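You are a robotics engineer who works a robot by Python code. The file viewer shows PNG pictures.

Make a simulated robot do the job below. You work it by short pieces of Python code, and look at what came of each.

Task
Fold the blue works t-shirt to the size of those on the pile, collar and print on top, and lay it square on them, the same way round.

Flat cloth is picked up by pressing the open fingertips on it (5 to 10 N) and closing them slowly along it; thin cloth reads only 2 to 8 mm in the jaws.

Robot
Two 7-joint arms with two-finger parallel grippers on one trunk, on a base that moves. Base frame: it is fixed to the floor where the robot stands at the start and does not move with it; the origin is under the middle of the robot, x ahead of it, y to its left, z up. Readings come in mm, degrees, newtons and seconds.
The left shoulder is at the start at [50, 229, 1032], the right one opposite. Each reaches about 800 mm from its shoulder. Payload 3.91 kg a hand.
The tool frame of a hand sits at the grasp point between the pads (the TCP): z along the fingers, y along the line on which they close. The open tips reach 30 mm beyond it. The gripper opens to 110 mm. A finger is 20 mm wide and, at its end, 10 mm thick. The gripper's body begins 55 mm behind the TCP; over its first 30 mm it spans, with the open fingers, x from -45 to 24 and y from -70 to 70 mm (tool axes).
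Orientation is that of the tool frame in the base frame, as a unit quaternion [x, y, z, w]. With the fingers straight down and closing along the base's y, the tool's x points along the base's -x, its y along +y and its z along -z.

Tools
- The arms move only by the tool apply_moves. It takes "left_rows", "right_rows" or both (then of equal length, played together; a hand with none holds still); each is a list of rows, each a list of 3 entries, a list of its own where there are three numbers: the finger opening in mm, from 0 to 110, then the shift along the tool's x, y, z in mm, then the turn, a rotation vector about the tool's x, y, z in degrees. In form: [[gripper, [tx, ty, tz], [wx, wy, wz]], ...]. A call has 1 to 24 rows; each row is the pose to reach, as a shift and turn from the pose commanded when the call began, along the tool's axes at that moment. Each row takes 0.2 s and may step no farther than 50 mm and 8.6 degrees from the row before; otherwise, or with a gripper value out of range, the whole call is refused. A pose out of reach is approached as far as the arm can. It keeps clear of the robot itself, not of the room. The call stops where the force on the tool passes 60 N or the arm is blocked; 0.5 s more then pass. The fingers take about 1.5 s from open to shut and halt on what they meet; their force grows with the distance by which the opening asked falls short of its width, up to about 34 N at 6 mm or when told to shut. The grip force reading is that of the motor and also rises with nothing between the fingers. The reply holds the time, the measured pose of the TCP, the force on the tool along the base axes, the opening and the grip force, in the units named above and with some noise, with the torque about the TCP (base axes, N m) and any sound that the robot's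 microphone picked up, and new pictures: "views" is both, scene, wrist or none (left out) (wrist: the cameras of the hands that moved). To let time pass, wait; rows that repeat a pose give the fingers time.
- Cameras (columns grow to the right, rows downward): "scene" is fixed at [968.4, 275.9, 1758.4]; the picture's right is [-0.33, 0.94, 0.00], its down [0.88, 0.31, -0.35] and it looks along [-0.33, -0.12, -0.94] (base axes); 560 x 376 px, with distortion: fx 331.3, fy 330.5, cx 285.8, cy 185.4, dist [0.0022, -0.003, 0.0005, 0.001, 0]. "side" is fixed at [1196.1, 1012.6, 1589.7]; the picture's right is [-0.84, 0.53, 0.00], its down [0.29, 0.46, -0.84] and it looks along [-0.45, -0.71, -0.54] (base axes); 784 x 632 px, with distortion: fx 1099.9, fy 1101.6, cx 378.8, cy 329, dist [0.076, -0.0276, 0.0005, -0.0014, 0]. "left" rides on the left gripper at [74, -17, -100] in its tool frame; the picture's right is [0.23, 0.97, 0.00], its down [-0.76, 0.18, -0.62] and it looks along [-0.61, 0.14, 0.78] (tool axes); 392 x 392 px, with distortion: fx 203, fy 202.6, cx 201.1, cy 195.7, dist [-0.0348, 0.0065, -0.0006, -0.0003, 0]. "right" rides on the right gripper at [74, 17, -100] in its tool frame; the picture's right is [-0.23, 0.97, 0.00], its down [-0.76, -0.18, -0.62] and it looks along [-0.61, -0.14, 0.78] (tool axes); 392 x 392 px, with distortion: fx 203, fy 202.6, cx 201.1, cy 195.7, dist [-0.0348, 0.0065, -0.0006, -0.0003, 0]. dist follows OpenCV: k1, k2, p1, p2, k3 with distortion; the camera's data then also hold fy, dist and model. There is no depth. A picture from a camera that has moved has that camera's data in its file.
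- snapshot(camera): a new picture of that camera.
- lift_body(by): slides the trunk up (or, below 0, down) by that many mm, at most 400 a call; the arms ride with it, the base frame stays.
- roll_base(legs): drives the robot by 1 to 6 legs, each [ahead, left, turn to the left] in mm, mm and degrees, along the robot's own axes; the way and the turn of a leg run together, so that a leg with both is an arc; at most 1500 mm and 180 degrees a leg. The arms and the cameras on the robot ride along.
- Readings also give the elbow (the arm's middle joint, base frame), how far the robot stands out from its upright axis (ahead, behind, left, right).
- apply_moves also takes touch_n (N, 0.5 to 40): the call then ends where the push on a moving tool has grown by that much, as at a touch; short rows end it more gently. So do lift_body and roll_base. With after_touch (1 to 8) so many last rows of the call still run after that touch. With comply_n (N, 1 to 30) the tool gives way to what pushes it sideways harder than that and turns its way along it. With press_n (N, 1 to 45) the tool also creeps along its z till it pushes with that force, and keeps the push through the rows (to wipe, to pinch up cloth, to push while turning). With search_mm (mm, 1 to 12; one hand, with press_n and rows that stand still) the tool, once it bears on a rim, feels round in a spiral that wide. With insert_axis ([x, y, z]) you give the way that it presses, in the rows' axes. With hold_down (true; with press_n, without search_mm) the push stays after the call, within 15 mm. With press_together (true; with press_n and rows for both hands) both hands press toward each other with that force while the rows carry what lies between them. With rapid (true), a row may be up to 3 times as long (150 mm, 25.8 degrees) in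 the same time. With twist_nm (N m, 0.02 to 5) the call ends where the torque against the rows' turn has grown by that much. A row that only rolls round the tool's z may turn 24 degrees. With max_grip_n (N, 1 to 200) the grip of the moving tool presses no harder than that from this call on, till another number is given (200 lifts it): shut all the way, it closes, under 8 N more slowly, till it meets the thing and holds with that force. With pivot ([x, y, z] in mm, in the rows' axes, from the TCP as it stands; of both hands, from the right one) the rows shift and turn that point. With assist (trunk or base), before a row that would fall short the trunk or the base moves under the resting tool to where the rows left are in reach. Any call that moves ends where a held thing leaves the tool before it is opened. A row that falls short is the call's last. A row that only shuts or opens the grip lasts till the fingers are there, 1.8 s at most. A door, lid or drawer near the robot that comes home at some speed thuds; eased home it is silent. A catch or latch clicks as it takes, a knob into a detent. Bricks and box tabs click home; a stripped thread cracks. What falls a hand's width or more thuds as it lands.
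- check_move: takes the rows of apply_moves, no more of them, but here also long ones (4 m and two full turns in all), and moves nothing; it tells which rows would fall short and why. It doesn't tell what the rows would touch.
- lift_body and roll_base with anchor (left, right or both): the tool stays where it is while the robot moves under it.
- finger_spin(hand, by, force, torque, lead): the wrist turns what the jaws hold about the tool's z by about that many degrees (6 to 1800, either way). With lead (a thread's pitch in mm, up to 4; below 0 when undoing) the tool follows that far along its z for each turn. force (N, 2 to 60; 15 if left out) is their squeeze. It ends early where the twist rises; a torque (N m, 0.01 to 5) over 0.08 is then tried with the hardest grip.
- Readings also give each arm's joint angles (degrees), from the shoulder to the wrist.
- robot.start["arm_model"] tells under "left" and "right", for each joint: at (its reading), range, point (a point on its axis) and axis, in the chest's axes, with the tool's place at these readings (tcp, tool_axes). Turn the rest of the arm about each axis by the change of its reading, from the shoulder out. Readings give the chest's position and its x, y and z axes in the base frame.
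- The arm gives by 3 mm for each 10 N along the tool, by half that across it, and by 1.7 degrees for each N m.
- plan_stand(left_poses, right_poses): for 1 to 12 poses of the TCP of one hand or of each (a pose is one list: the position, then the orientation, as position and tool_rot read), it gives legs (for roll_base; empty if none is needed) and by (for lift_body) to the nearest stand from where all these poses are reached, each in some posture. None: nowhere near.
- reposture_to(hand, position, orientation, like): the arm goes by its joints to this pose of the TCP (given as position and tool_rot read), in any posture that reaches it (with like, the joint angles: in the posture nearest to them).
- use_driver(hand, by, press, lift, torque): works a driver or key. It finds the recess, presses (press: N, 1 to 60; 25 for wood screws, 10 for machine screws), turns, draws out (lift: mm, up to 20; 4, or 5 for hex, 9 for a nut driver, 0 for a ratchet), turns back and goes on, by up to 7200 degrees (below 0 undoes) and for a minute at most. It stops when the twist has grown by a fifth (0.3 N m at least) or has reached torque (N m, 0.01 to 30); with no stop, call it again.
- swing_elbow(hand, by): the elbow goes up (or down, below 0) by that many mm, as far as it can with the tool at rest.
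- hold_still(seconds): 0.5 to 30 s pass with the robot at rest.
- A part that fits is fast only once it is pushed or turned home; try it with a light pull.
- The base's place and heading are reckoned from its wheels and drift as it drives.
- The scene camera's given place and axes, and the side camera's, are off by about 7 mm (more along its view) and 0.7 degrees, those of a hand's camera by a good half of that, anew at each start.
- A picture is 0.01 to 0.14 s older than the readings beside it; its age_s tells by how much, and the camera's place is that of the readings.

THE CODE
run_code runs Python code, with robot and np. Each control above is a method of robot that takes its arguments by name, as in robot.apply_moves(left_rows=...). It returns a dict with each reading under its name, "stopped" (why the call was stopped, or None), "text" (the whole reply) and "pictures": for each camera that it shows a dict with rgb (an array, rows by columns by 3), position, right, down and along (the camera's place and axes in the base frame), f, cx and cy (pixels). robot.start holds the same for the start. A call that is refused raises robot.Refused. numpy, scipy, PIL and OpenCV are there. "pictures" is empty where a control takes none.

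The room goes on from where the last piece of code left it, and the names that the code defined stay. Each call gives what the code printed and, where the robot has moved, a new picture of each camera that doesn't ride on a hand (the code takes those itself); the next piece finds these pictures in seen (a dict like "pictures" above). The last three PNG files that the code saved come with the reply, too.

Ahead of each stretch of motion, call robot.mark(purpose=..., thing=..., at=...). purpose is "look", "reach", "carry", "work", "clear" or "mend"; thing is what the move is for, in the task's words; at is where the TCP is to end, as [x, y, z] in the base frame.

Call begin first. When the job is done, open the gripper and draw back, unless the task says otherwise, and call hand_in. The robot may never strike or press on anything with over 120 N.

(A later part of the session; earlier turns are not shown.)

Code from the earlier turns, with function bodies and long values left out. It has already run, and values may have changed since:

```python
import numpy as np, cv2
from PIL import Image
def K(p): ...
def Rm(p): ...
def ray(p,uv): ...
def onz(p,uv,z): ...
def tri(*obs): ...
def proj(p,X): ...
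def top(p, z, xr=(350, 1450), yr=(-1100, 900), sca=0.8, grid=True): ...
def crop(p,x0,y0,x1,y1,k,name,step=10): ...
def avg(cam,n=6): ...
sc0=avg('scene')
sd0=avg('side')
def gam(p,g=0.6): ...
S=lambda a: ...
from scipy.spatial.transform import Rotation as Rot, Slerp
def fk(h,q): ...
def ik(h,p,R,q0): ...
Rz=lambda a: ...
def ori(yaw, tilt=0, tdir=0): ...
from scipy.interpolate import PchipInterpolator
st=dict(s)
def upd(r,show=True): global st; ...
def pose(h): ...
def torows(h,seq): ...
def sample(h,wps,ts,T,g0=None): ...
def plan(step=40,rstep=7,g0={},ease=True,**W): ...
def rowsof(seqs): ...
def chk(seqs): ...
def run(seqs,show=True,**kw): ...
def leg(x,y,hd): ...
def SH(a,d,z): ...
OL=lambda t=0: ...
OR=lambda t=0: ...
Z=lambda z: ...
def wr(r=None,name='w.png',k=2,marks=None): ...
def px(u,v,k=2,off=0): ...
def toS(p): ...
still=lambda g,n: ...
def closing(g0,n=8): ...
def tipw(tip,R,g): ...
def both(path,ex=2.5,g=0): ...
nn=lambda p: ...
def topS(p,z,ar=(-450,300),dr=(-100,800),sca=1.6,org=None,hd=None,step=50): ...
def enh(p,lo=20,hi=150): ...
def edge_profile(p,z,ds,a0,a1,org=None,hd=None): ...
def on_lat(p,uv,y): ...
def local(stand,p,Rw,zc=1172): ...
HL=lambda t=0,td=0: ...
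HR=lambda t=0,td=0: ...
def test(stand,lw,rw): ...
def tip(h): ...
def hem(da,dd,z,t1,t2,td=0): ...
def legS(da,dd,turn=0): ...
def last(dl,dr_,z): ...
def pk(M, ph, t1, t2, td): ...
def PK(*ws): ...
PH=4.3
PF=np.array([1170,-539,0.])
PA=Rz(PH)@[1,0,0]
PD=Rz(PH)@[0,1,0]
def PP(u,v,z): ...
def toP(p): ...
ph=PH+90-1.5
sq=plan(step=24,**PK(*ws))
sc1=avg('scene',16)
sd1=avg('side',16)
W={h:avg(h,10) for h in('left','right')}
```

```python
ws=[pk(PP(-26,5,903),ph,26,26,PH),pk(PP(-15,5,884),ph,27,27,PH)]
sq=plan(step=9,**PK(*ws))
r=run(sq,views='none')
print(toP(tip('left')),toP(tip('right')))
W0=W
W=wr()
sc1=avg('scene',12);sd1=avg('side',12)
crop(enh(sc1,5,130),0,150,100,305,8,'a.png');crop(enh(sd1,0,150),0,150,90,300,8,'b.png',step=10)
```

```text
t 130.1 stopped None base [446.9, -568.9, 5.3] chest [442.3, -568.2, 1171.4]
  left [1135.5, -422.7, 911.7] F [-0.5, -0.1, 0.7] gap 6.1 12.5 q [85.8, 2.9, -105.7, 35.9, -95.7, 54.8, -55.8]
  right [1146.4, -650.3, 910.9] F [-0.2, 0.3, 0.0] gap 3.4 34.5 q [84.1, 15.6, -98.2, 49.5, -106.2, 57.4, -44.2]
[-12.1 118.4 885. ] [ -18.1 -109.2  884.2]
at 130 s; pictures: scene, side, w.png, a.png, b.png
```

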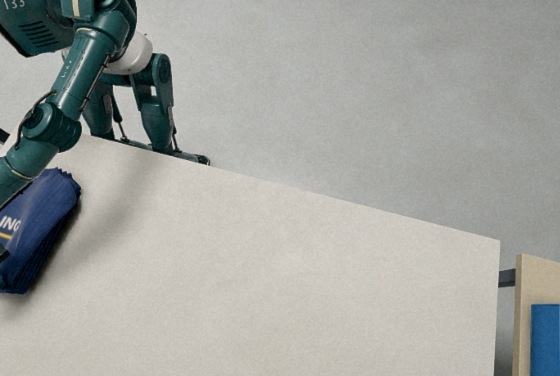

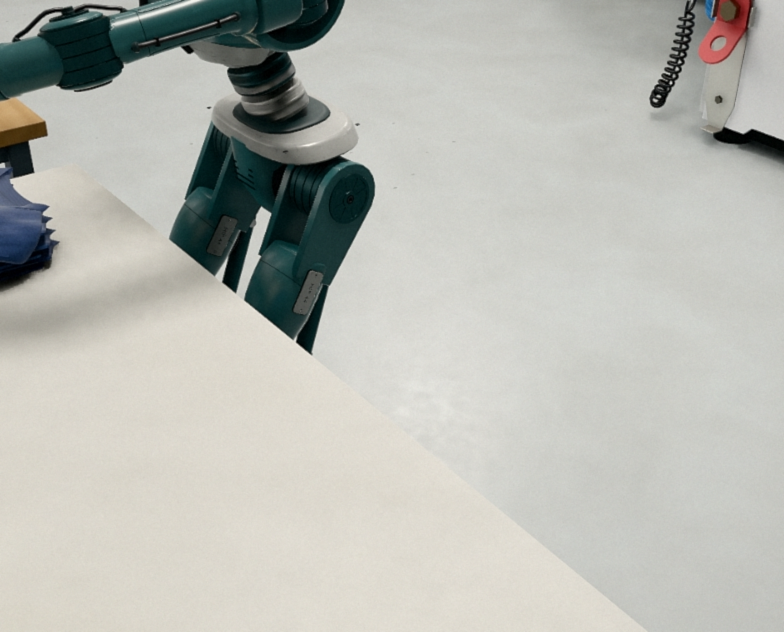

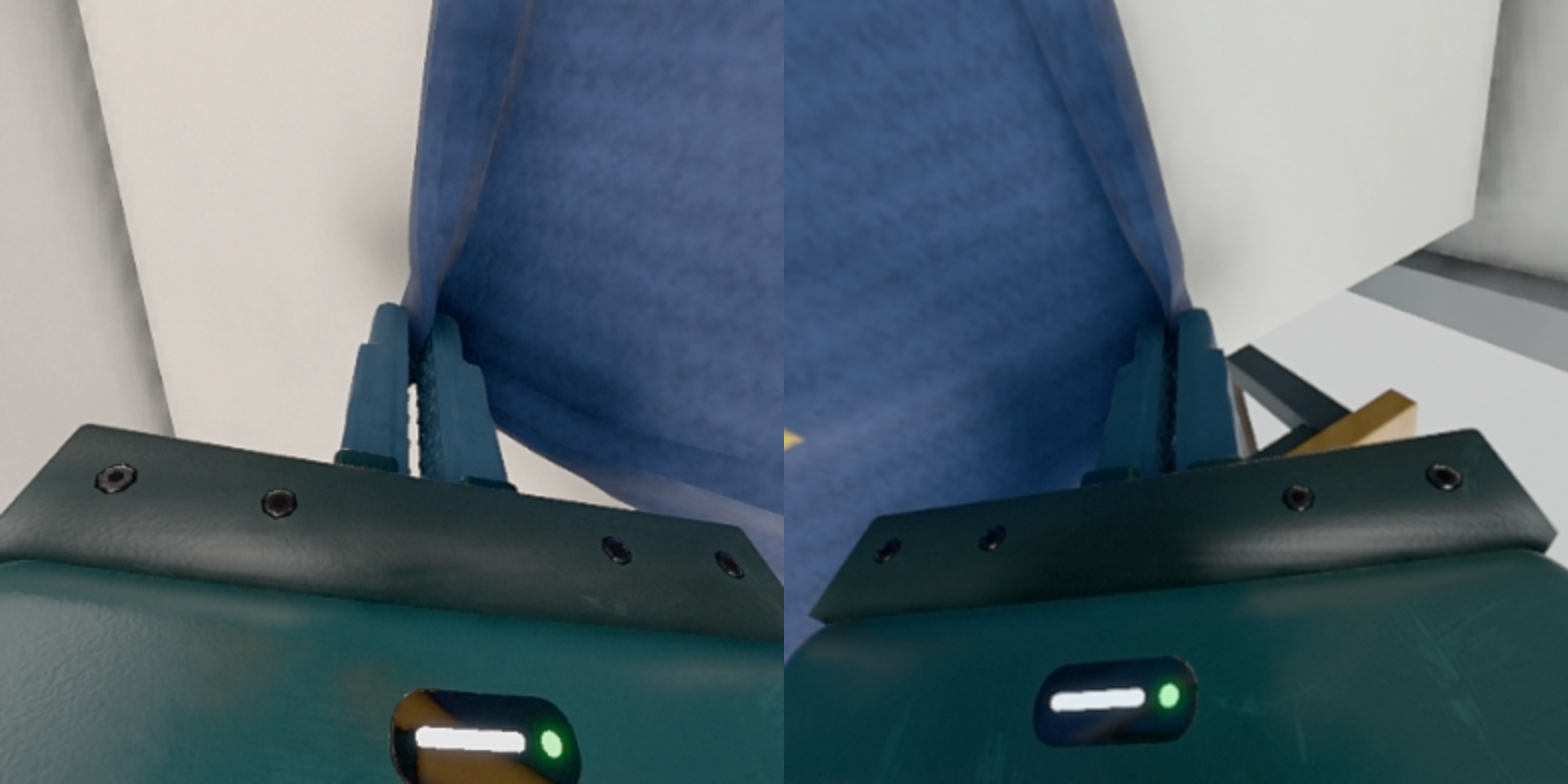

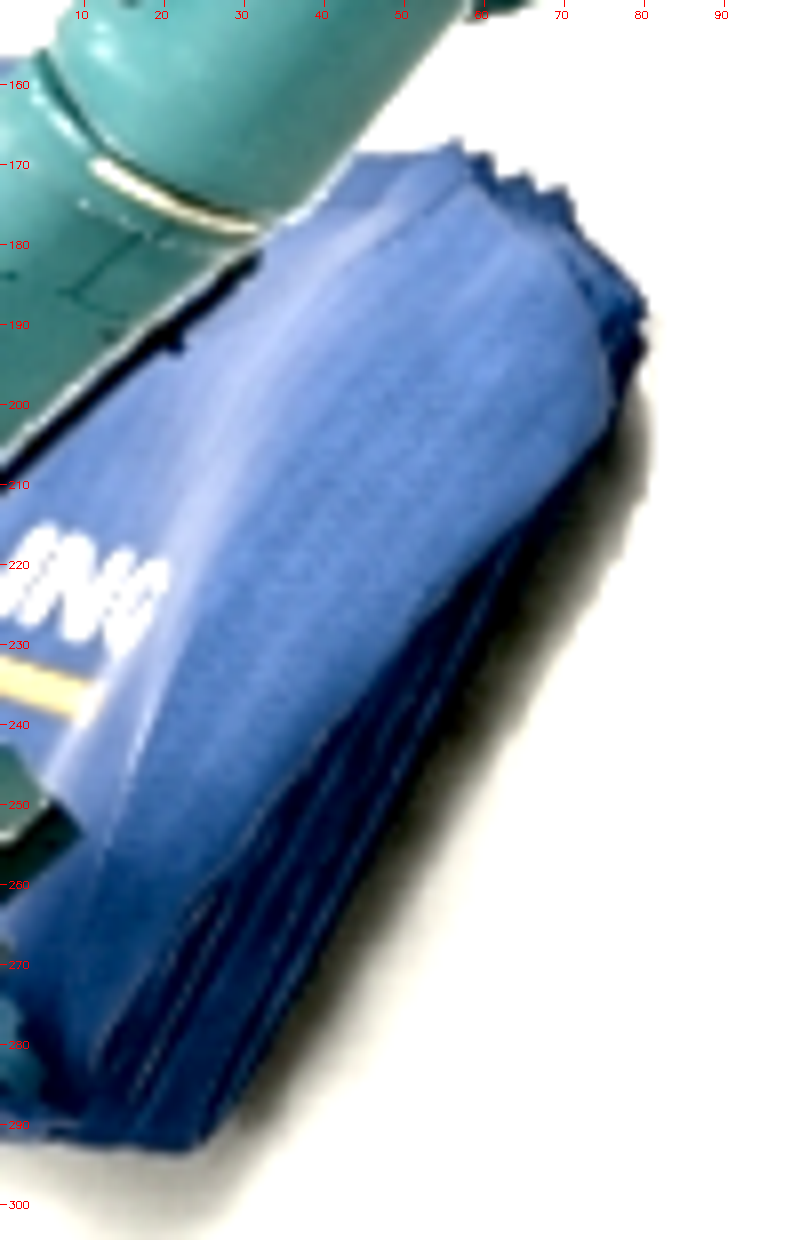

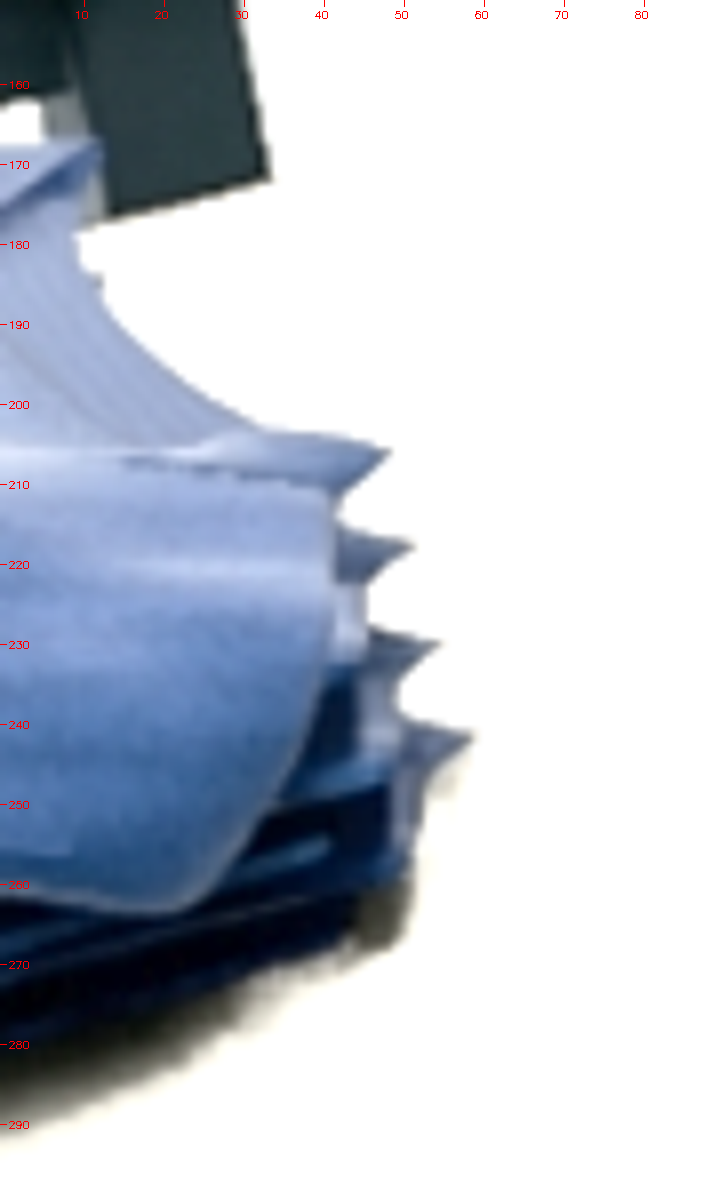

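```python
robot.mark(purpose='clear',thing='folded t-shirt on the pile',at=[float(v) for v in PP(-170,-110,1110)])
sq={}
for h in('left','right'):
    p,R_=pose(h)
    sq[h]=[(p+PA*a+Z(z),R_,g) for a,z,g in[(1,0,16),(4,2,28),(7,8,30),(9,22,30),(5,45,32)]]
tail=[pk(PP(-50,5,985),ph,22,22,PH),pk(PP(-170,5,1080),PH+90,8,8,PH)]
for i,h in enumerate(('left','right')):
    p0,R0_=sq[h][-1][:2]
    P_=np.array([p0,tail[0][i][0],tail[1][i][0]]);T=[0,2,7];ip=PchipInterpolator(T,P_,axis=0);sl=Slerp(T,Rot.from_matrix([R0_,tail[0][i][1],tail[1][i][1]]))
    sq[h]+=[(ip(t),sl(t).as_matrix(),32+t*4) for t in(1,2,3,4,5,6,6.6,7)]
rr=robot.check_move(**rowsof(sq));print(rr['text'])
if 'every row' in rr['text']:
    r=run(sq,views='none')
    W=wr()
    sc1=avg('scene',12);sd1=avg('side',12)
    crop(enh(sc1,5,130),0,150,100,305,8,'a.png')
    Image.fromarray(np.hstack([topS(gam(W[h],.8),868,ar=(-420,70),dr=(-230,230),sca=1.7,org=PF,hd=PH) for h in('left','right')])).save('b.png')
```

```text
every row is in reach
t 133.5 stopped None base [446.9, -568.9, 5.3] chest [442.5, -568.2, 1171.9]
  left [987.8, -433.5, 1109.9] F [0.2, 0.0, 0.4] gap 59.9 0.1 q [110.1, 19.0, -98.7, 72.6, -77.9, 88.9, -40.7]
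  right [1006.7, -662.9, 1110.8] F [0.3, -0.1, -0.4] gap 58.7 0.1 q [104.3, 28.4, -89.0, 77.4, -85.1, 95.2, -37.5]
at 133 s; pictures: scene, side, w.png, a.png, b.png
```

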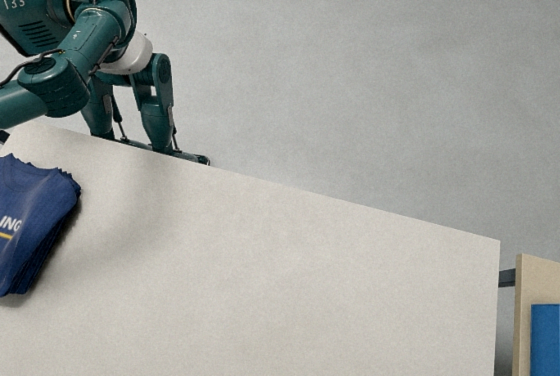

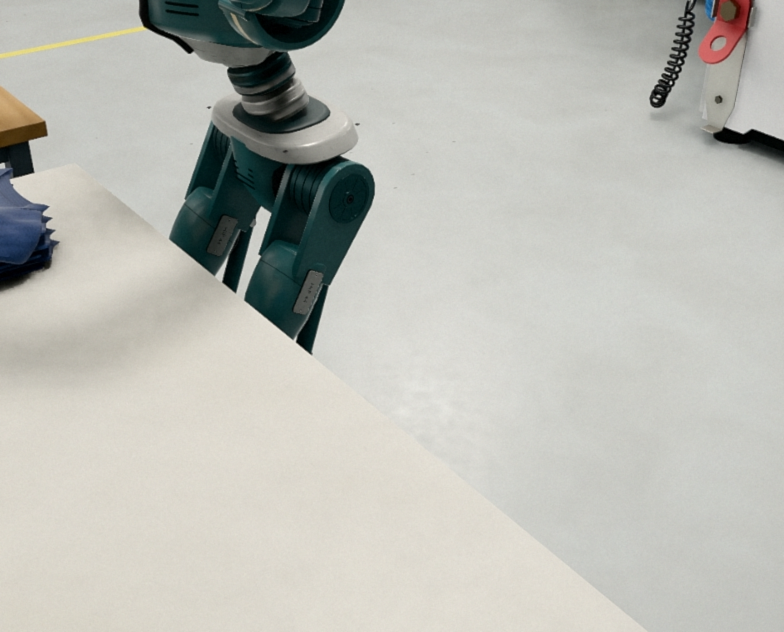

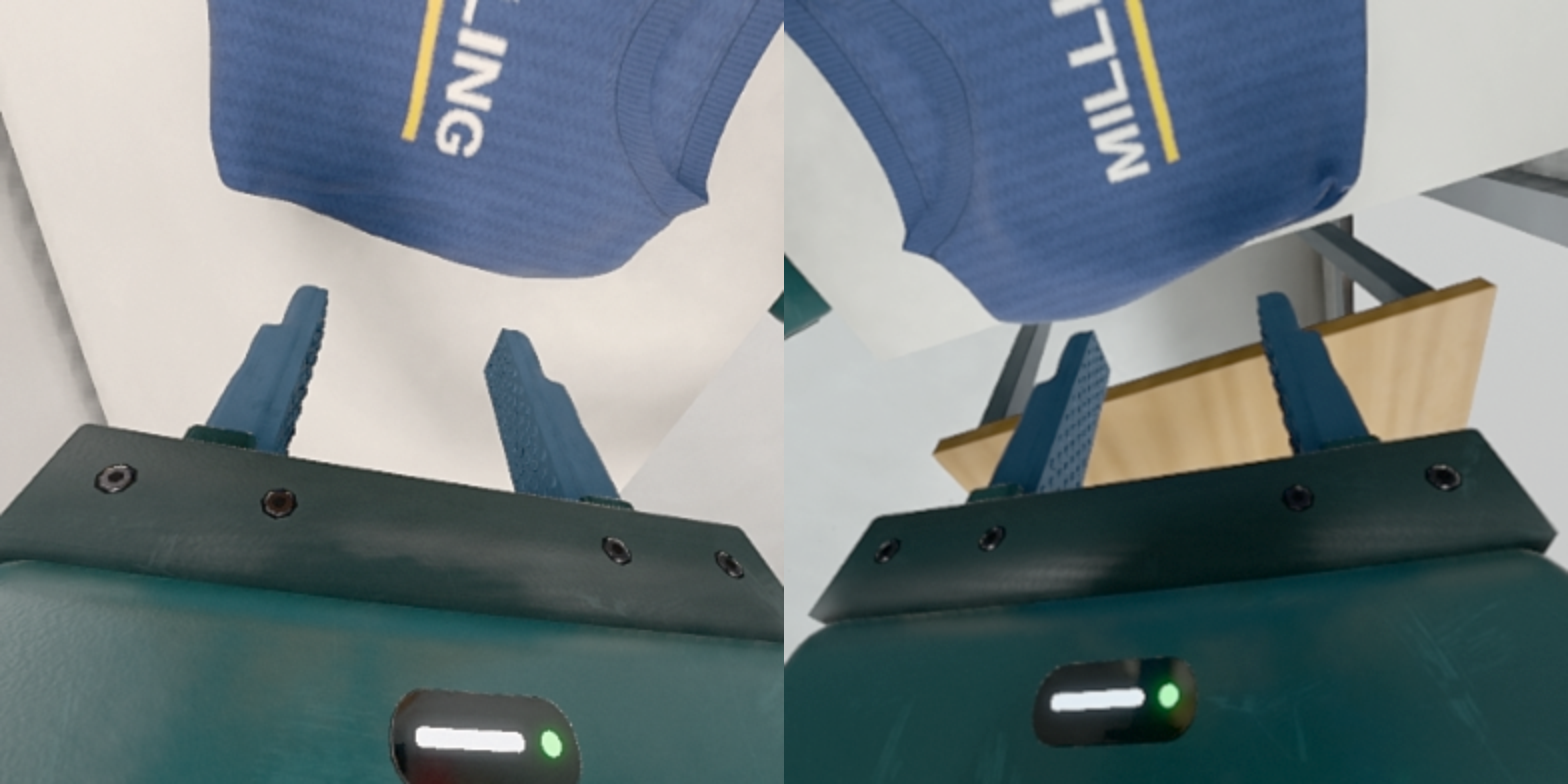

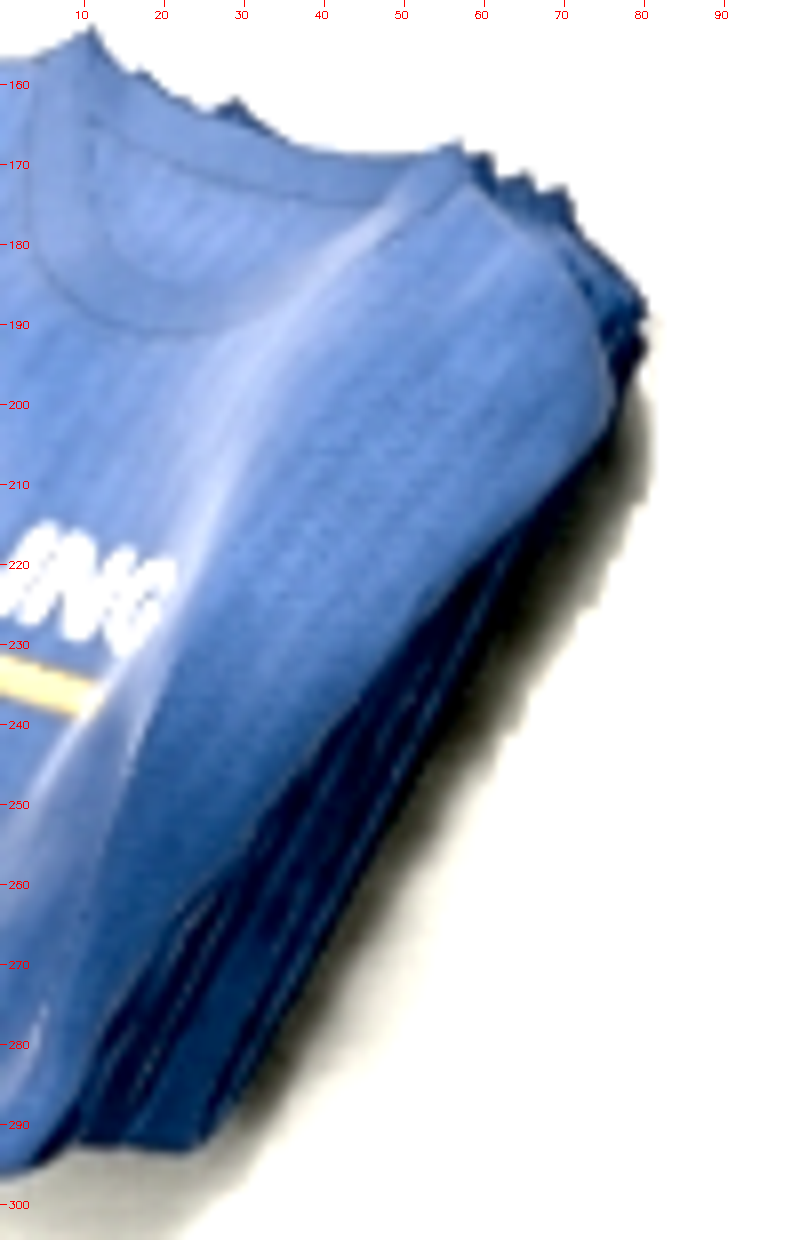

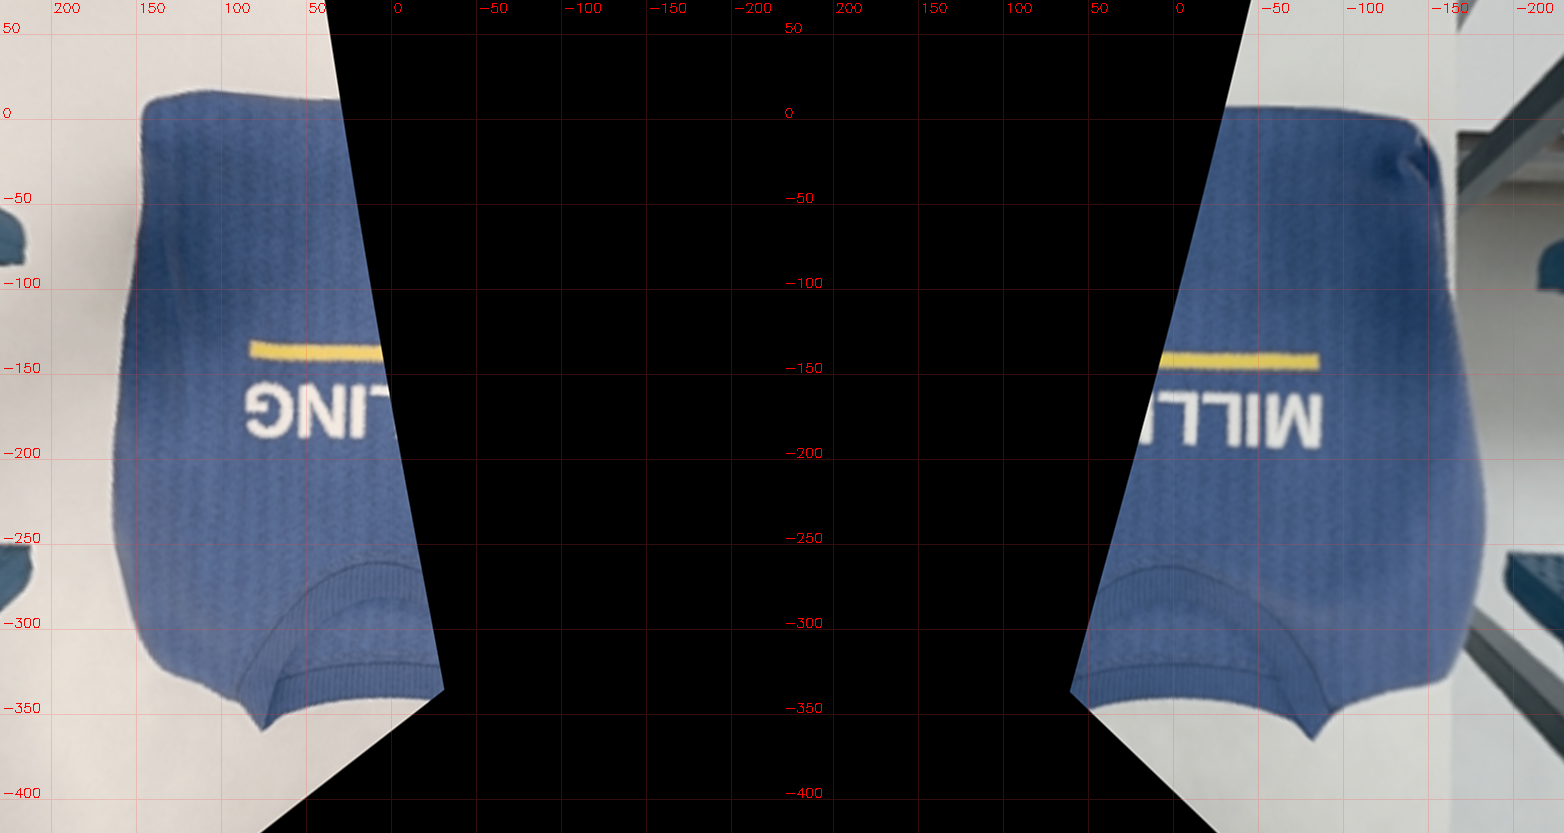

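```python
def fwd(sg,tau,roll=0,yaw=0):
    # fingers along the pile's axis, tau below level; camera inboard at roll 0; roll>0 turns the outer edge down
    R_=ori(PH+yaw+sg*90,90-tau,PH+yaw)
    return R_@Rot.from_euler('z',-sg*roll,degrees=True).as_matrix()
def testW(stand,h,w,q0):
    b=np.array([stand[0],stand[1],stand[3]]);Rb=Rz(stand[2]);q,e=ik(h,Rb.T@(w[0]-b),Rb.T@w[1],np.array(q0,float));print(h,q.round(),round(float(e),1),'elbow',(Rb@fk(h,q)[2][3]+b).round());return q
for sx in(300,250):
  for zc in(1172,1070):
    print(sx,zc);stand=(sx,-582,5.3,zc)
    for h,sg in(('right',-1),('left',1)):
        q=st[h+'_joint angles']
        for u,v,z,tau,ro in[(-420,150,890,30,0),(-280,165,845,30,40),(-265,140,930,25,110),(-275,112,880,15,180)]:
            q=testW(stand,h,tipw(PP(u,sg*v,z),fwd(sg,tau,ro),0),q)
print('bench corner',[onz(W['right'],px(935,447,2,784),z) for z in(750,800)],tri((W['right'],px(937,443,2,784)),(sd0,(46,122))))
```

```text
300 1172
right [ 107.   23. -145.  134. -162.   85.   49.] 38.3 elbow [ 662. -890. 1240.]
right [ 101.   23. -145.  102. -162.   57.   80.] 38.9 elbow [ 667. -890. 1213.]
right [ 111.   22. -145.  108. -162.   60.  152.] 21.1 elbow [ 657. -887. 1261.]
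right [  72.   40.  -91.  103. -162.   61.  170.] 116.8 elbow [ 623. -969. 1094.]
left [ 106.   12. -145.  130. -162.   85.   55.] 13.6 elbow [ 621. -267. 1238.]
left [ 100.   14. -145.   99. -162.   59.   85.] 21.4 elbow [ 624. -259. 1207.]
left [ 110.   13. -145.  104. -162.   61.  157.] 3.0 elbow [ 615. -266. 1259.]
left [  73.   30.  -92.   97. -162.   64.  170.] 117.4 elbow [ 581. -189. 1089.]
300 1070
right [ 112.   44. -133.  142. -162.   81.   28.] 11.6 elbow [ 609. -989. 1146.]
right [ 111.   36. -139.  113. -162.   57.   69.] 6.0 elbow [ 632. -955. 1148.]
right [ 104.   43. -116.  115. -158.   65.  120.] 0.0 elbow [ 622. -982. 1120.]
right [  78.   44.  -87.  113. -162.   70.  170.] 74.6 elbow [ 622. -982. 1020.]
left [ 104.   35. -122.  140. -158.   88.   27.] 0.0 elbow [ 571. -163. 1125.]
left [  97.   34. -120.  110. -162.   64.   57.] 0.0 elbow [ 578. -165. 1091.]
left [  98.   34. -108.  111. -157.   70.  118.] 0.0 elbow [ 579. -168. 1101.]
left [  79.   33.  -88.  108. -162.   73.  170.] 76.8 elbow [ 580. -175. 1017.]
250 1172
right [ 108.   26. -145.  125. -162.   74.   44.] 35.1 elbow [ 606. -905. 1246.]
right [  99.   22. -145.   90. -162.   48.   78.] 30.2 elbow [ 620. -882. 1203.]
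right [ 109.   21. -145.   96. -162.   51.  150.] 15.5 elbow [ 612. -879. 1251.]
right [  73.   36.  -93.   90. -162.   53.  170.] 104.8 elbow [ 587. -946. 1096.]
left [ 107.   14. -145.  121. -162.   75.   51.] 10.0 elbow [ 568. -260. 1244.]
left [  97.   12. -145.   87. -162.   50.   83.] 12.2 elbow [ 578. -268. 1196.]
left [ 104.   15. -139.   92. -162.   54.  148.] 0.1 elbow [ 569. -257. 1230.]
left [  74.   24.  -94.   84. -162.   57.  170.] 105.2 elbow [ 547. -215. 1091.]
250 1070
right [ 102.   51. -119.  135. -162.   76.   14.] 0.0 elbow [  547. -1016.  1102.]
right [  90.   44. -111.  102. -162.   55.   45.] 0.0 elbow [ 575. -983. 1062.]
right [  92.   42. -102.  103. -158.   60.  108.] 0.0 elbow [ 581. -976. 1076.]
right [  80.   40.  -90.  101. -162.   62.  170.] 66.0 elbow [ 584. -964. 1025.]
left [ 102.   36. -118.  130. -157.   81.   20.] 0.0 elbow [ 520. -159. 1115.]
left [  94.   31. -117.   98. -159.   58.   52.] 0.0 elbow [ 539. -181. 1081.]
left [  95.   30. -105.   98. -156.   63.  112.] 0.0 elbow [ 542. -185. 1088.]
left [  80.   28.  -90.   95. -162.   66.  170.] 67.9 elbow [ 545. -196. 1022.]
bench corner [array([ 626.1, -929.5,  750. ]), array([ 667.3, -893. ,  800. ])] (array([ 703.7, -861.6,  834.9]), [np.float64(1.7250032592807643), np.float64(1.7250032592809152)])
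at 133 s; pictures: none, as the robot has not moved
```

```python
for sx in(280,):
  for zc in(1172,):
    print(sx,zc);stand=(sx,-582,5.3,zc)
    for h,sg in(('right',-1),('left',1)):
        q=[50,35,-60,110,20,-50,-120]
        for u,v,z,tau,ro in[(-420,150,890,30,0),(-280,165,845,30,40),(-265,140,930,25,110),(-275,112,880,15,180),(-380,112,890,15,180)]:
            q=testW(stand,h,tipw(PP(u,sg*v,z),fwd(sg,tau,ro),0),q)
```

```text
280 1172
right [  82.   48. -122.  131.   -3.  -80. -158.] 0.0 elbow [  586. -1005.  1131.]
right [  72.   43. -106.   99.    1.  -56. -128.] 0.0 elbow [ 595. -980. 1091.]
right [ 61.  42. -81. 104.   2. -63. -78.] 0.0 elbow [ 581. -979. 1057.]
right [ 33.  31. -59.  98. -27. -56. -11.] 0.0 elbow [ 523. -936.  949.]
right [ 23.  38. -61. 119. -34. -68. -11.] 0.0 elbow [ 474. -973.  941.]
left [  83.   34. -122.  127.    3.  -85. -155.] 0.0 elbow [ 555. -165. 1131.]
left [  72.   33. -107.   95.    3.  -60. -128.] 0.0 elbow [ 551. -176. 1084.]
left [ 61.  32. -80. 100.   1. -67. -79.] 0.0 elbow [ 535. -181. 1041.]
left [ 35.  21. -62.  93. -30. -58. -13.] 0.0 elbow [ 478. -237.  937.]
left [ 25.  28. -64. 114. -36. -71. -15.] 0.0 elbow [ 424. -211.  919.]
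at 133 s; pictures: none, as the robot has not moved
```

```python
robot.mark(purpose='mend',thing='right side fold of the t-shirt, which overhangs the pile',at=[float(v) for v in PP(-300,-165,860)])
r=upd(robot.roll_base(legs=[[-165,-5,0]]))
w=tipw(PP(-440,-160,985),fwd(-1,32,20),0)
try:
    r=upd(robot.reposture_to(hand='right',position=[float(v) for v in w[0]],orientation=[float(v) for v in Rot.from_matrix(w[1]).as_quat()],like=[90,48,-115,128,0,-75,-140]))
    sq=plan(step=25,right=[tipw(PP(-405,-165,872),fwd(-1,30,25),50)])
    rr=robot.check_move(**rowsof(sq));print(rr['text'])
    if 'every row' in rr['text']: r=run(sq,views='none')
except robot.Refused as e: print('refused',e)
def one(h,name='w.png',k=3,marks=None,n=8,lo=10,hi=190):
    p=avg(h,n);im=np.array(Image.fromarray(enh(p,lo,hi)['rgb']).resize((392*k,392*k),Image.BICUBIC))
    if marks is not None:
        for uv in proj(p,marks): cv2.circle(im,(int((uv[0]+.5)*k),int((uv[1]+.5)*k)),4,(255,0,0),1)
    Image.fromarray(im).save(name);return p
pr1=one('right')
```

```text
t 135.2 stopped None base [280.1, -590.2, 5.0] chest [279.2, -588.2, 1171.6]
  left [824.0, -452.6, 1109.9] F [0.1, 0.3, 0.4] gap 59.9 0.0 q [110.1, 19.1, -98.7, 72.7, -77.9, 88.9, -40.6]
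  right [843.5, -682.3, 1110.8] F [-0.1, -0.2, -0.2] gap 58.7 0.1 q [104.3, 28.4, -89.0, 77.3, -85.1, 95.2, -37.5]
t 139.7 stopped None base [279.2, -588.8, 5.2] chest [278.8, -588.2, 1171.7]
  left [823.6, -452.7, 1109.5] F [0.1, 0.1, 0.3] gap 59.9 0.0 q [110.0, 19.1, -98.7, 72.8, -77.9, 88.9, -40.6]
  right [717.5, -733.9, 1001.0] F [0.6, 0.1, -0.2] gap 58.7 0.0 q [94.2, 55.2, -113.6, 143.7, 16.3, -83.2, -147.9]
every row is in reach
t 141.4 stopped None base [279.2, -588.8, 5.2] chest [278.9, -588.2, 1171.7]
  left [823.6, -452.7, 1109.6] F [0.1, 0.0, 0.3] gap 59.9 0.1 q [110.0, 19.1, -98.7, 72.8, -77.9, 88.9, -40.6]
  right [752.2, -735.3, 886.5] F [0.5, 0.0, -0.3] gap 49.7 0.1 q [77.5, 49.4, -119.2, 126.2, -5.3, -75.7, -134.9]
at 141 s; pictures: scene, side, w.png
```

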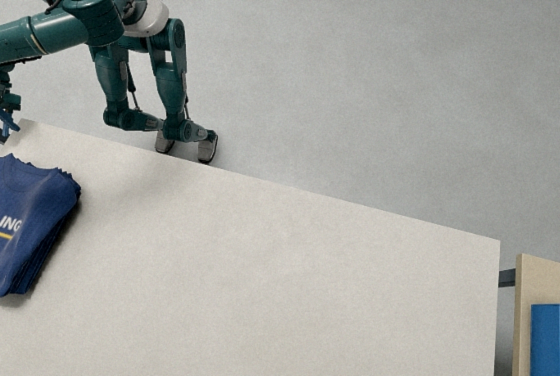

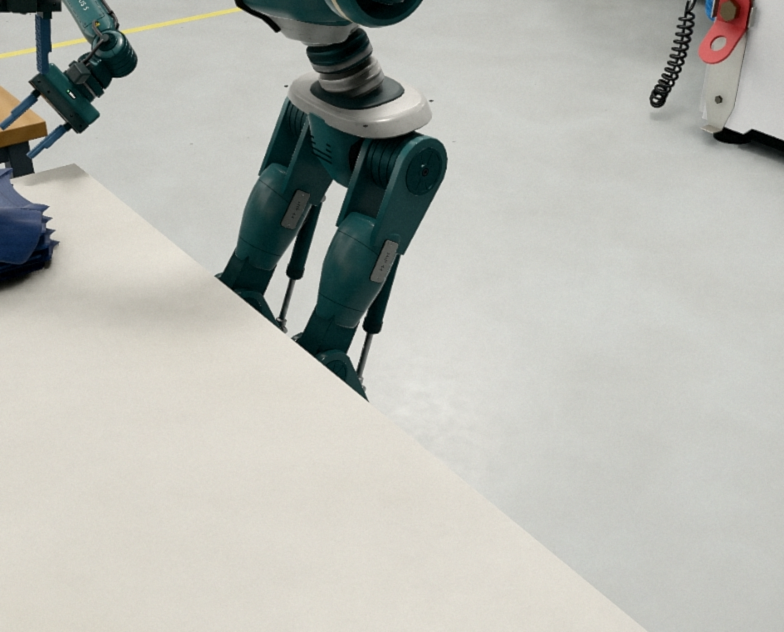

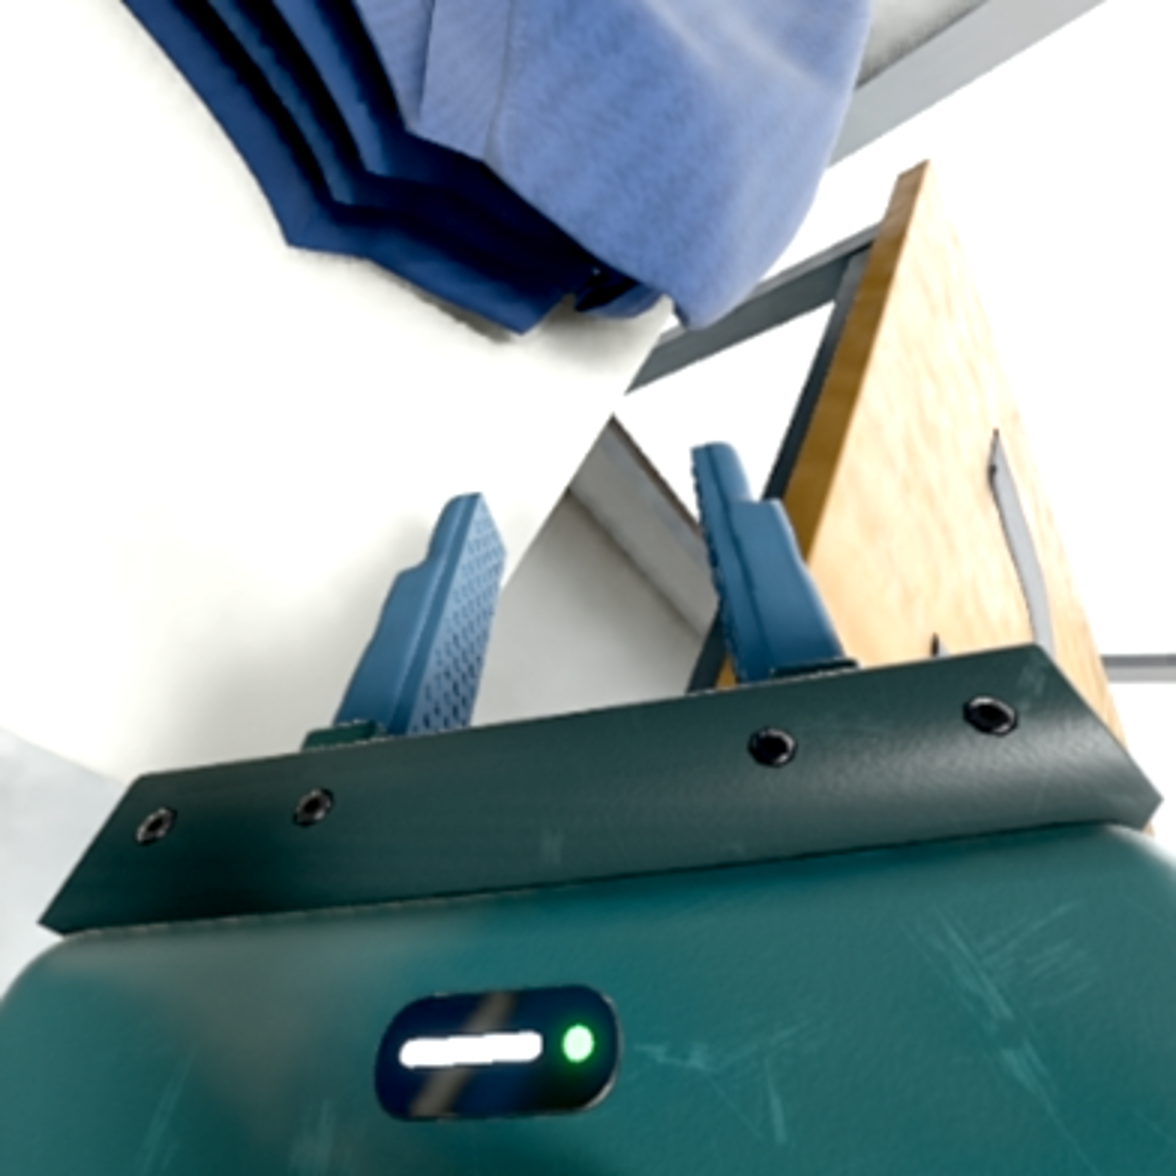

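```python
def virt(p,target,f=1100,Wd=1200,H=900,marks=None,lo=0,hi=170,g=.7):
    o=np.array(p['position']);al=np.array(target)-o;al/=np.linalg.norm(al);ri=np.cross(al,[0,0,1]);ri/=np.linalg.norm(ri);dn=np.cross(al,ri)
    X,Y=np.meshgrid(np.arange(Wd)-Wd/2,np.arange(H)-H/2)
    P_=o+(al*f+X.reshape(-1,1)*ri+Y.reshape(-1,1)*dn)*.3
    uv=proj(p,P_).astype(np.float32)
    src=(255*np.clip((p['rgb'].astype(float)-lo)/(hi-lo),0,1)**g).astype(np.uint8)
    im=cv2.remap(src,uv[:,0].reshape(H,Wd),uv[:,1].reshape(H,Wd),cv2.INTER_CUBIC)
    q=dict(position=o,right=ri,down=dn,along=al,f=f,fy=f,cx=Wd/2,cy=H/2,dist=np.zeros(5),rgb=im)
    if marks is not None:
        for n_,m in marks:
            u_=proj(q,m)[0].astype(int);cv2.circle(im,tuple(int(x) for x in u_),3,(255,0,0),-1);cv2.putText(im,n_,(int(u_[0])+4,int(u_[1])-4),0,.45,(255,0,0),1)
    return q
pr1=avg('right',20);print(toP(pr1['position']))
V1=virt(pr1,PP(-310,-150,850))
Image.fromarray(V1['rgb']).save('a.png')
Wtop=W
x,e=tri((pr1,px(408,130,3)),(Wtop['right'],px(903,248,2,784)));print('neck tip R',toP(x),e)
x,e=tri((pr1,px(484,160,3)),(Wtop['right'],px(935,259,2,784)));print('neck base R',toP(x),e)
```

```text
[-495.4 -105.3  976.5]
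neck tip R [-368.1  -81.7  861.9] [np.float64(0.4623198830675578), np.float64(0.46231988306767097)]
neck base R [-351.2  -96.3  860.3] [np.float64(1.494189084449994), np.float64(1.494189084449772)]
at 141 s; pictures: a.png
```

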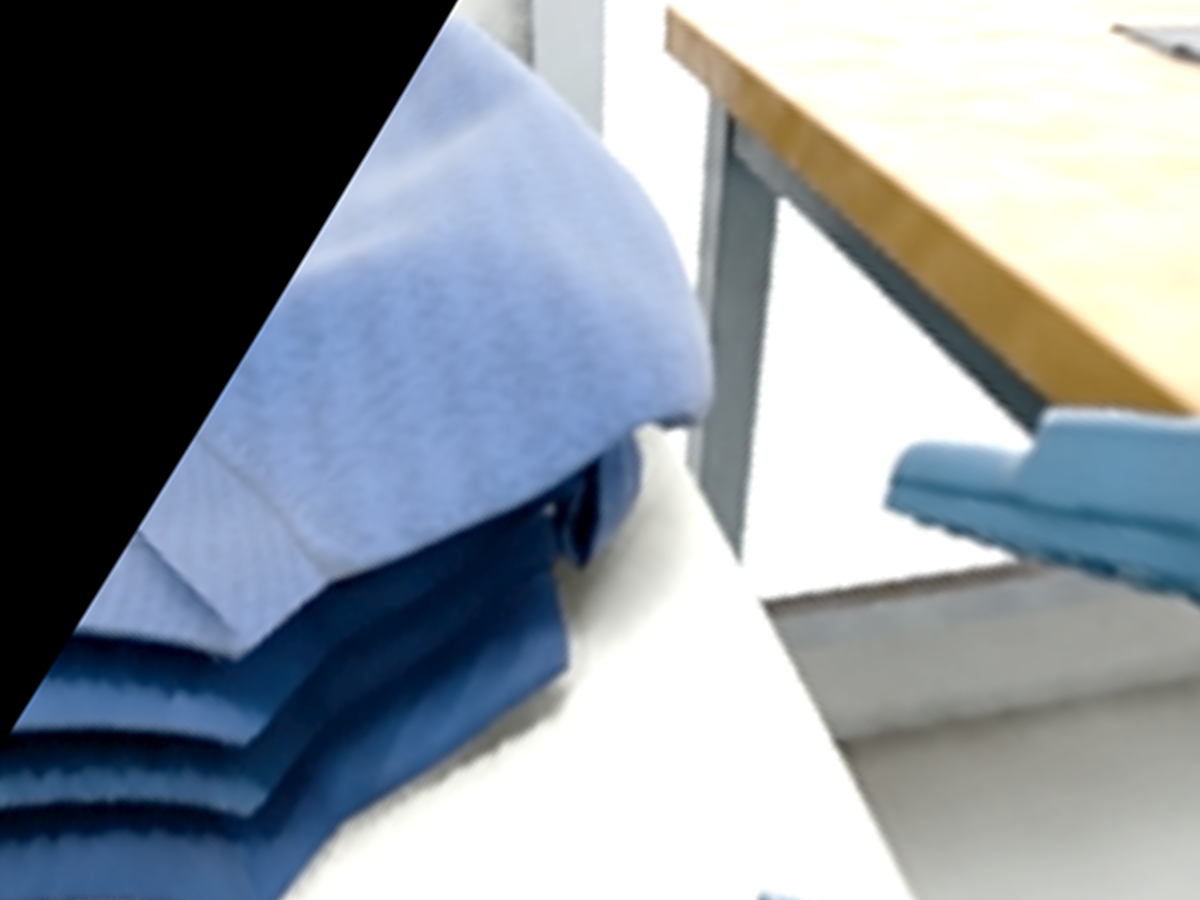

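```python
def along(q,uv,us):
    o,d=ray(q,uv);o=toP(o);d=np.array([d@PA,d@PD,d[2]])
    return [o+d*(u-o[0])/d[0] for u in us]
Wr=Wtop['right'];cz=toP(Wr['position']);print(cz)
def on868(p): return cz+(p-cz)*(cz[2]-868)/(cz[2]-p[2])
for n_,uv in[('tab corner',(697,424)),('tab sil',(712,370)),('notch',(642,424)),('shoulder mid',(560,483)),('hem low',(585,565)),('hem out',(640,475)),('pile bottom shoulder',(568,668)),('pile top shoulder',(547,505))]:
    print(n_,[(p.round(),on868(p)[:2].round()) for p in along(V1,uv,(-330,-310,-290,-270))])
```

```text
[-165.8  -40.  1213.2]
tab corner [(array([-330., -164.,  867.]), array([-329., -163.])), (array([-310., -171.,  853.]), array([-304., -166.])), (array([-290., -178.,  840.]), array([-281., -168.])), (array([-270., -185.,  827.]), array([-259., -170.]))]
tab sil [(array([-330., -166.,  878.]), array([-335., -170.])), (array([-310., -174.,  866.]), array([-309., -173.])), (array([-290., -181.,  854.]), array([-285., -175.])), (array([-270., -188.,  842.]), array([-263., -178.]))]
notch [(array([-330., -153.,  868.]), array([-330., -153.])), (array([-310., -159.,  855.]), array([-305., -155.])), (array([-290., -165.,  842.]), array([-281., -156.])), (array([-270., -171.,  829.]), array([-259., -157.]))]
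shoulder mid [(array([-330., -137.,  857.]), array([-325., -135.])), (array([-310., -141.,  843.]), array([-300., -135.])), (array([-290., -145.,  829.]), array([-277., -134.])), (array([-270., -149.,  814.]), array([-256., -134.]))]
hem low [(array([-330., -142.,  837.]), array([-316., -134.])), (array([-310., -147.,  820.]), array([-292., -134.])), (array([-290., -151.,  803.]), array([-270., -133.])), (array([-270., -155.,  786.]), array([-250., -133.]))]
hem out [(array([-330., -153.,  857.]), array([-325., -149.])), (array([-310., -159.,  842.]), array([-300., -151.])), (array([-290., -165.,  828.]), array([-277., -152.])), (array([-270., -170.,  813.]), array([-256., -152.]))]
pile bottom shoulder [(array([-330., -138.,  809.]), array([-306., -124.])), (array([-310., -142.,  789.]), array([-283., -123.])), (array([-290., -146.,  769.]), array([-262., -122.])), (array([-270., -150.,  749.]), array([-243., -122.]))]
pile top shoulder [(array([-330., -135.,  853.]), array([-323., -131.])), (array([-310., -138.,  838.]), array([-298., -131.])), (array([-290., -142.,  823.]), array([-276., -130.])), (array([-270., -146.,  808.]), array([-255., -130.]))]
at 141 s; pictures: none, as the robot has not moved
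```

```python
# outline of the right edge from above, on the z=868 plane
im=Wr
vs={}
for u in(-320,-300,-280,-260,-240,-220,-200,-170,-140,-110,-80):
    vv=np.arange(-120,-230,-.5);X=np.array([PP(u,v,868) for v in vv]);uv=proj(im,X).astype(np.float32)
    c=cv2.remap(np.ascontiguousarray(im['rgb']),uv[:,0][None],uv[:,1][None],cv2.INTER_LINEAR)[0].astype(float)
    i=np.where(~(c[:,2]-c[:,0]>22))[0];vs[u]=vv[i[0]]
print(vs)
for uv in[(712,370),(703,300),(688,258),(665,210),(635,170),(600,133),(560,95),(500,45)]:
    print(uv,[(p.round(),round(on868(p)[1])) for p in along(V1,uv,(-290,-250,-210,-170))])
def TW(sg,u,w,z,tau,ro,g): return tipw(PP(u,sg*w,z),fwd(sg,tau,ro),g)
path=[(-350,170,878,18,15,58),(-262,170,862,18,15,58),(-260,160,905,20,50,0),(-255,120,935,22,110,0),(-257,85,915,24,150,0),(-260,85,893,24,158,0),(-262,108,884,24,158,0)]
sq=plan(step=48,rstep=8.3,ease=False,right=[TW(-1,*p) for p in path]);print(len(sq['right']))
chk({'right':sq['right'][1::2]+[sq['right'][-1]]})
```

```text
{-320: np.float64(-166.5), -300: np.float64(-175.0), -280: np.float64(-178.5), -260: np.float64(-182.0), -240: np.float64(-184.0), -220: np.float64(-183.5), -200: np.float64(-181.0), -170: np.float64(-176.0), -140: np.float64(-170.5), -110: np.float64(-164.5), -80: np.float64(-160.0)}
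(712, 370) [(array([-290., -181.,  854.]), -175), (array([-250., -196.,  830.]), -180), (array([-210., -210.,  806.]), -185), (array([-170., -225.,  782.]), -188)]
(703, 300) [(array([-290., -178.,  872.]), -179), (array([-250., -192.,  851.]), -185), (array([-210., -206.,  831.]), -190), (array([-170., -220.,  811.]), -194)]
(688, 258) [(array([-290., -174.,  882.]), -180), (array([-250., -187.,  864.]), -185), (array([-210., -201.,  845.]), -191), (array([-170., -214.,  827.]), -195)]
(665, 210) [(array([-290., -168.,  893.]), -179), (array([-250., -181.,  877.]), -185), (array([-210., -193.,  861.]), -190), (array([-170., -205.,  844.]), -195)]
(635, 170) [(array([-290., -162.,  902.]), -175), (array([-250., -173.,  888.]), -181), (array([-210., -184.,  873.]), -186), (array([-170., -195.,  859.]), -191)]
(600, 133) [(array([-290., -155.,  910.]), -171), (array([-250., -164.,  897.]), -176), (array([-210., -174.,  884.]), -181), (array([-170., -184.,  871.]), -185)]
(560, 95) [(array([-290., -147.,  918.]), -165), (array([-250., -155.,  906.]), -170), (array([-210., -163.,  895.]), -174), (array([-170., -172.,  883.]), -178)]
(500, 45) [(array([-290., -136.,  927.]), -156), (array([-250., -142.,  918.]), -159), (array([-210., -148.,  908.]), -163), (array([-170., -154.,  899.]), -165)]
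24
13 rows: every row is in reach
at 141 s; pictures: scene, side
```

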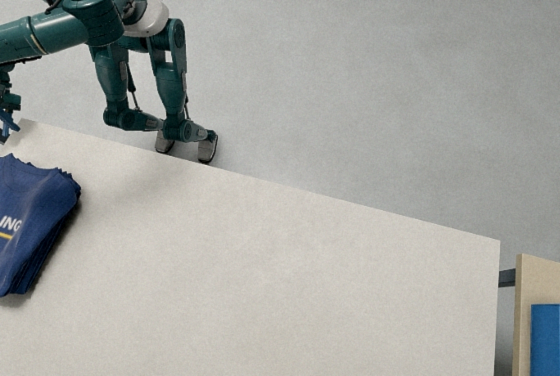

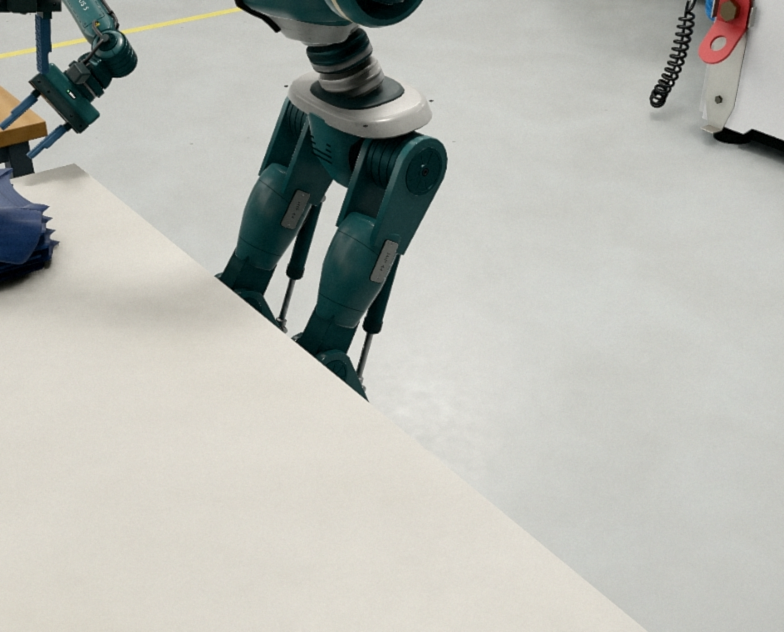

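```python
sq=plan(step=16,rstep=6,right=[TW(-1,-355,171,868,18,6,62),TW(-1,-262,171,866,18,6,62)])
rr=robot.check_move(**rowsof(sq));print(rr['text'])
if 'every row' in rr['text']:
    r=run(sq,views='none')
    print(toP(tip('right')))
    pr2=one('right');V2=virt(pr2,PP(-280,-160,860),f=700);Image.fromarray(V2['rgb']).save('a.png')
```

```text
every row is in reach
t 143.9 stopped None base [279.2, -588.9, 5.2] chest [278.8, -588.3, 1171.1]
  left [823.6, -452.7, 1109.6] F [0.2, 0.1, 0.3] gap 59.9 0.0 q [110.1, 19.1, -98.7, 72.7, -77.9, 89.0, -40.6]
  right [893.6, -732.2, 875.1] F [0.2, -0.1, -0.5] gap 61.6 0.0 q [80.1, 37.5, -122.0, 95.6, -12.6, -60.3, -141.5]
[-261.6 -172.   865.7]
at 144 s; pictures: scene, side, w.png, a.png
```

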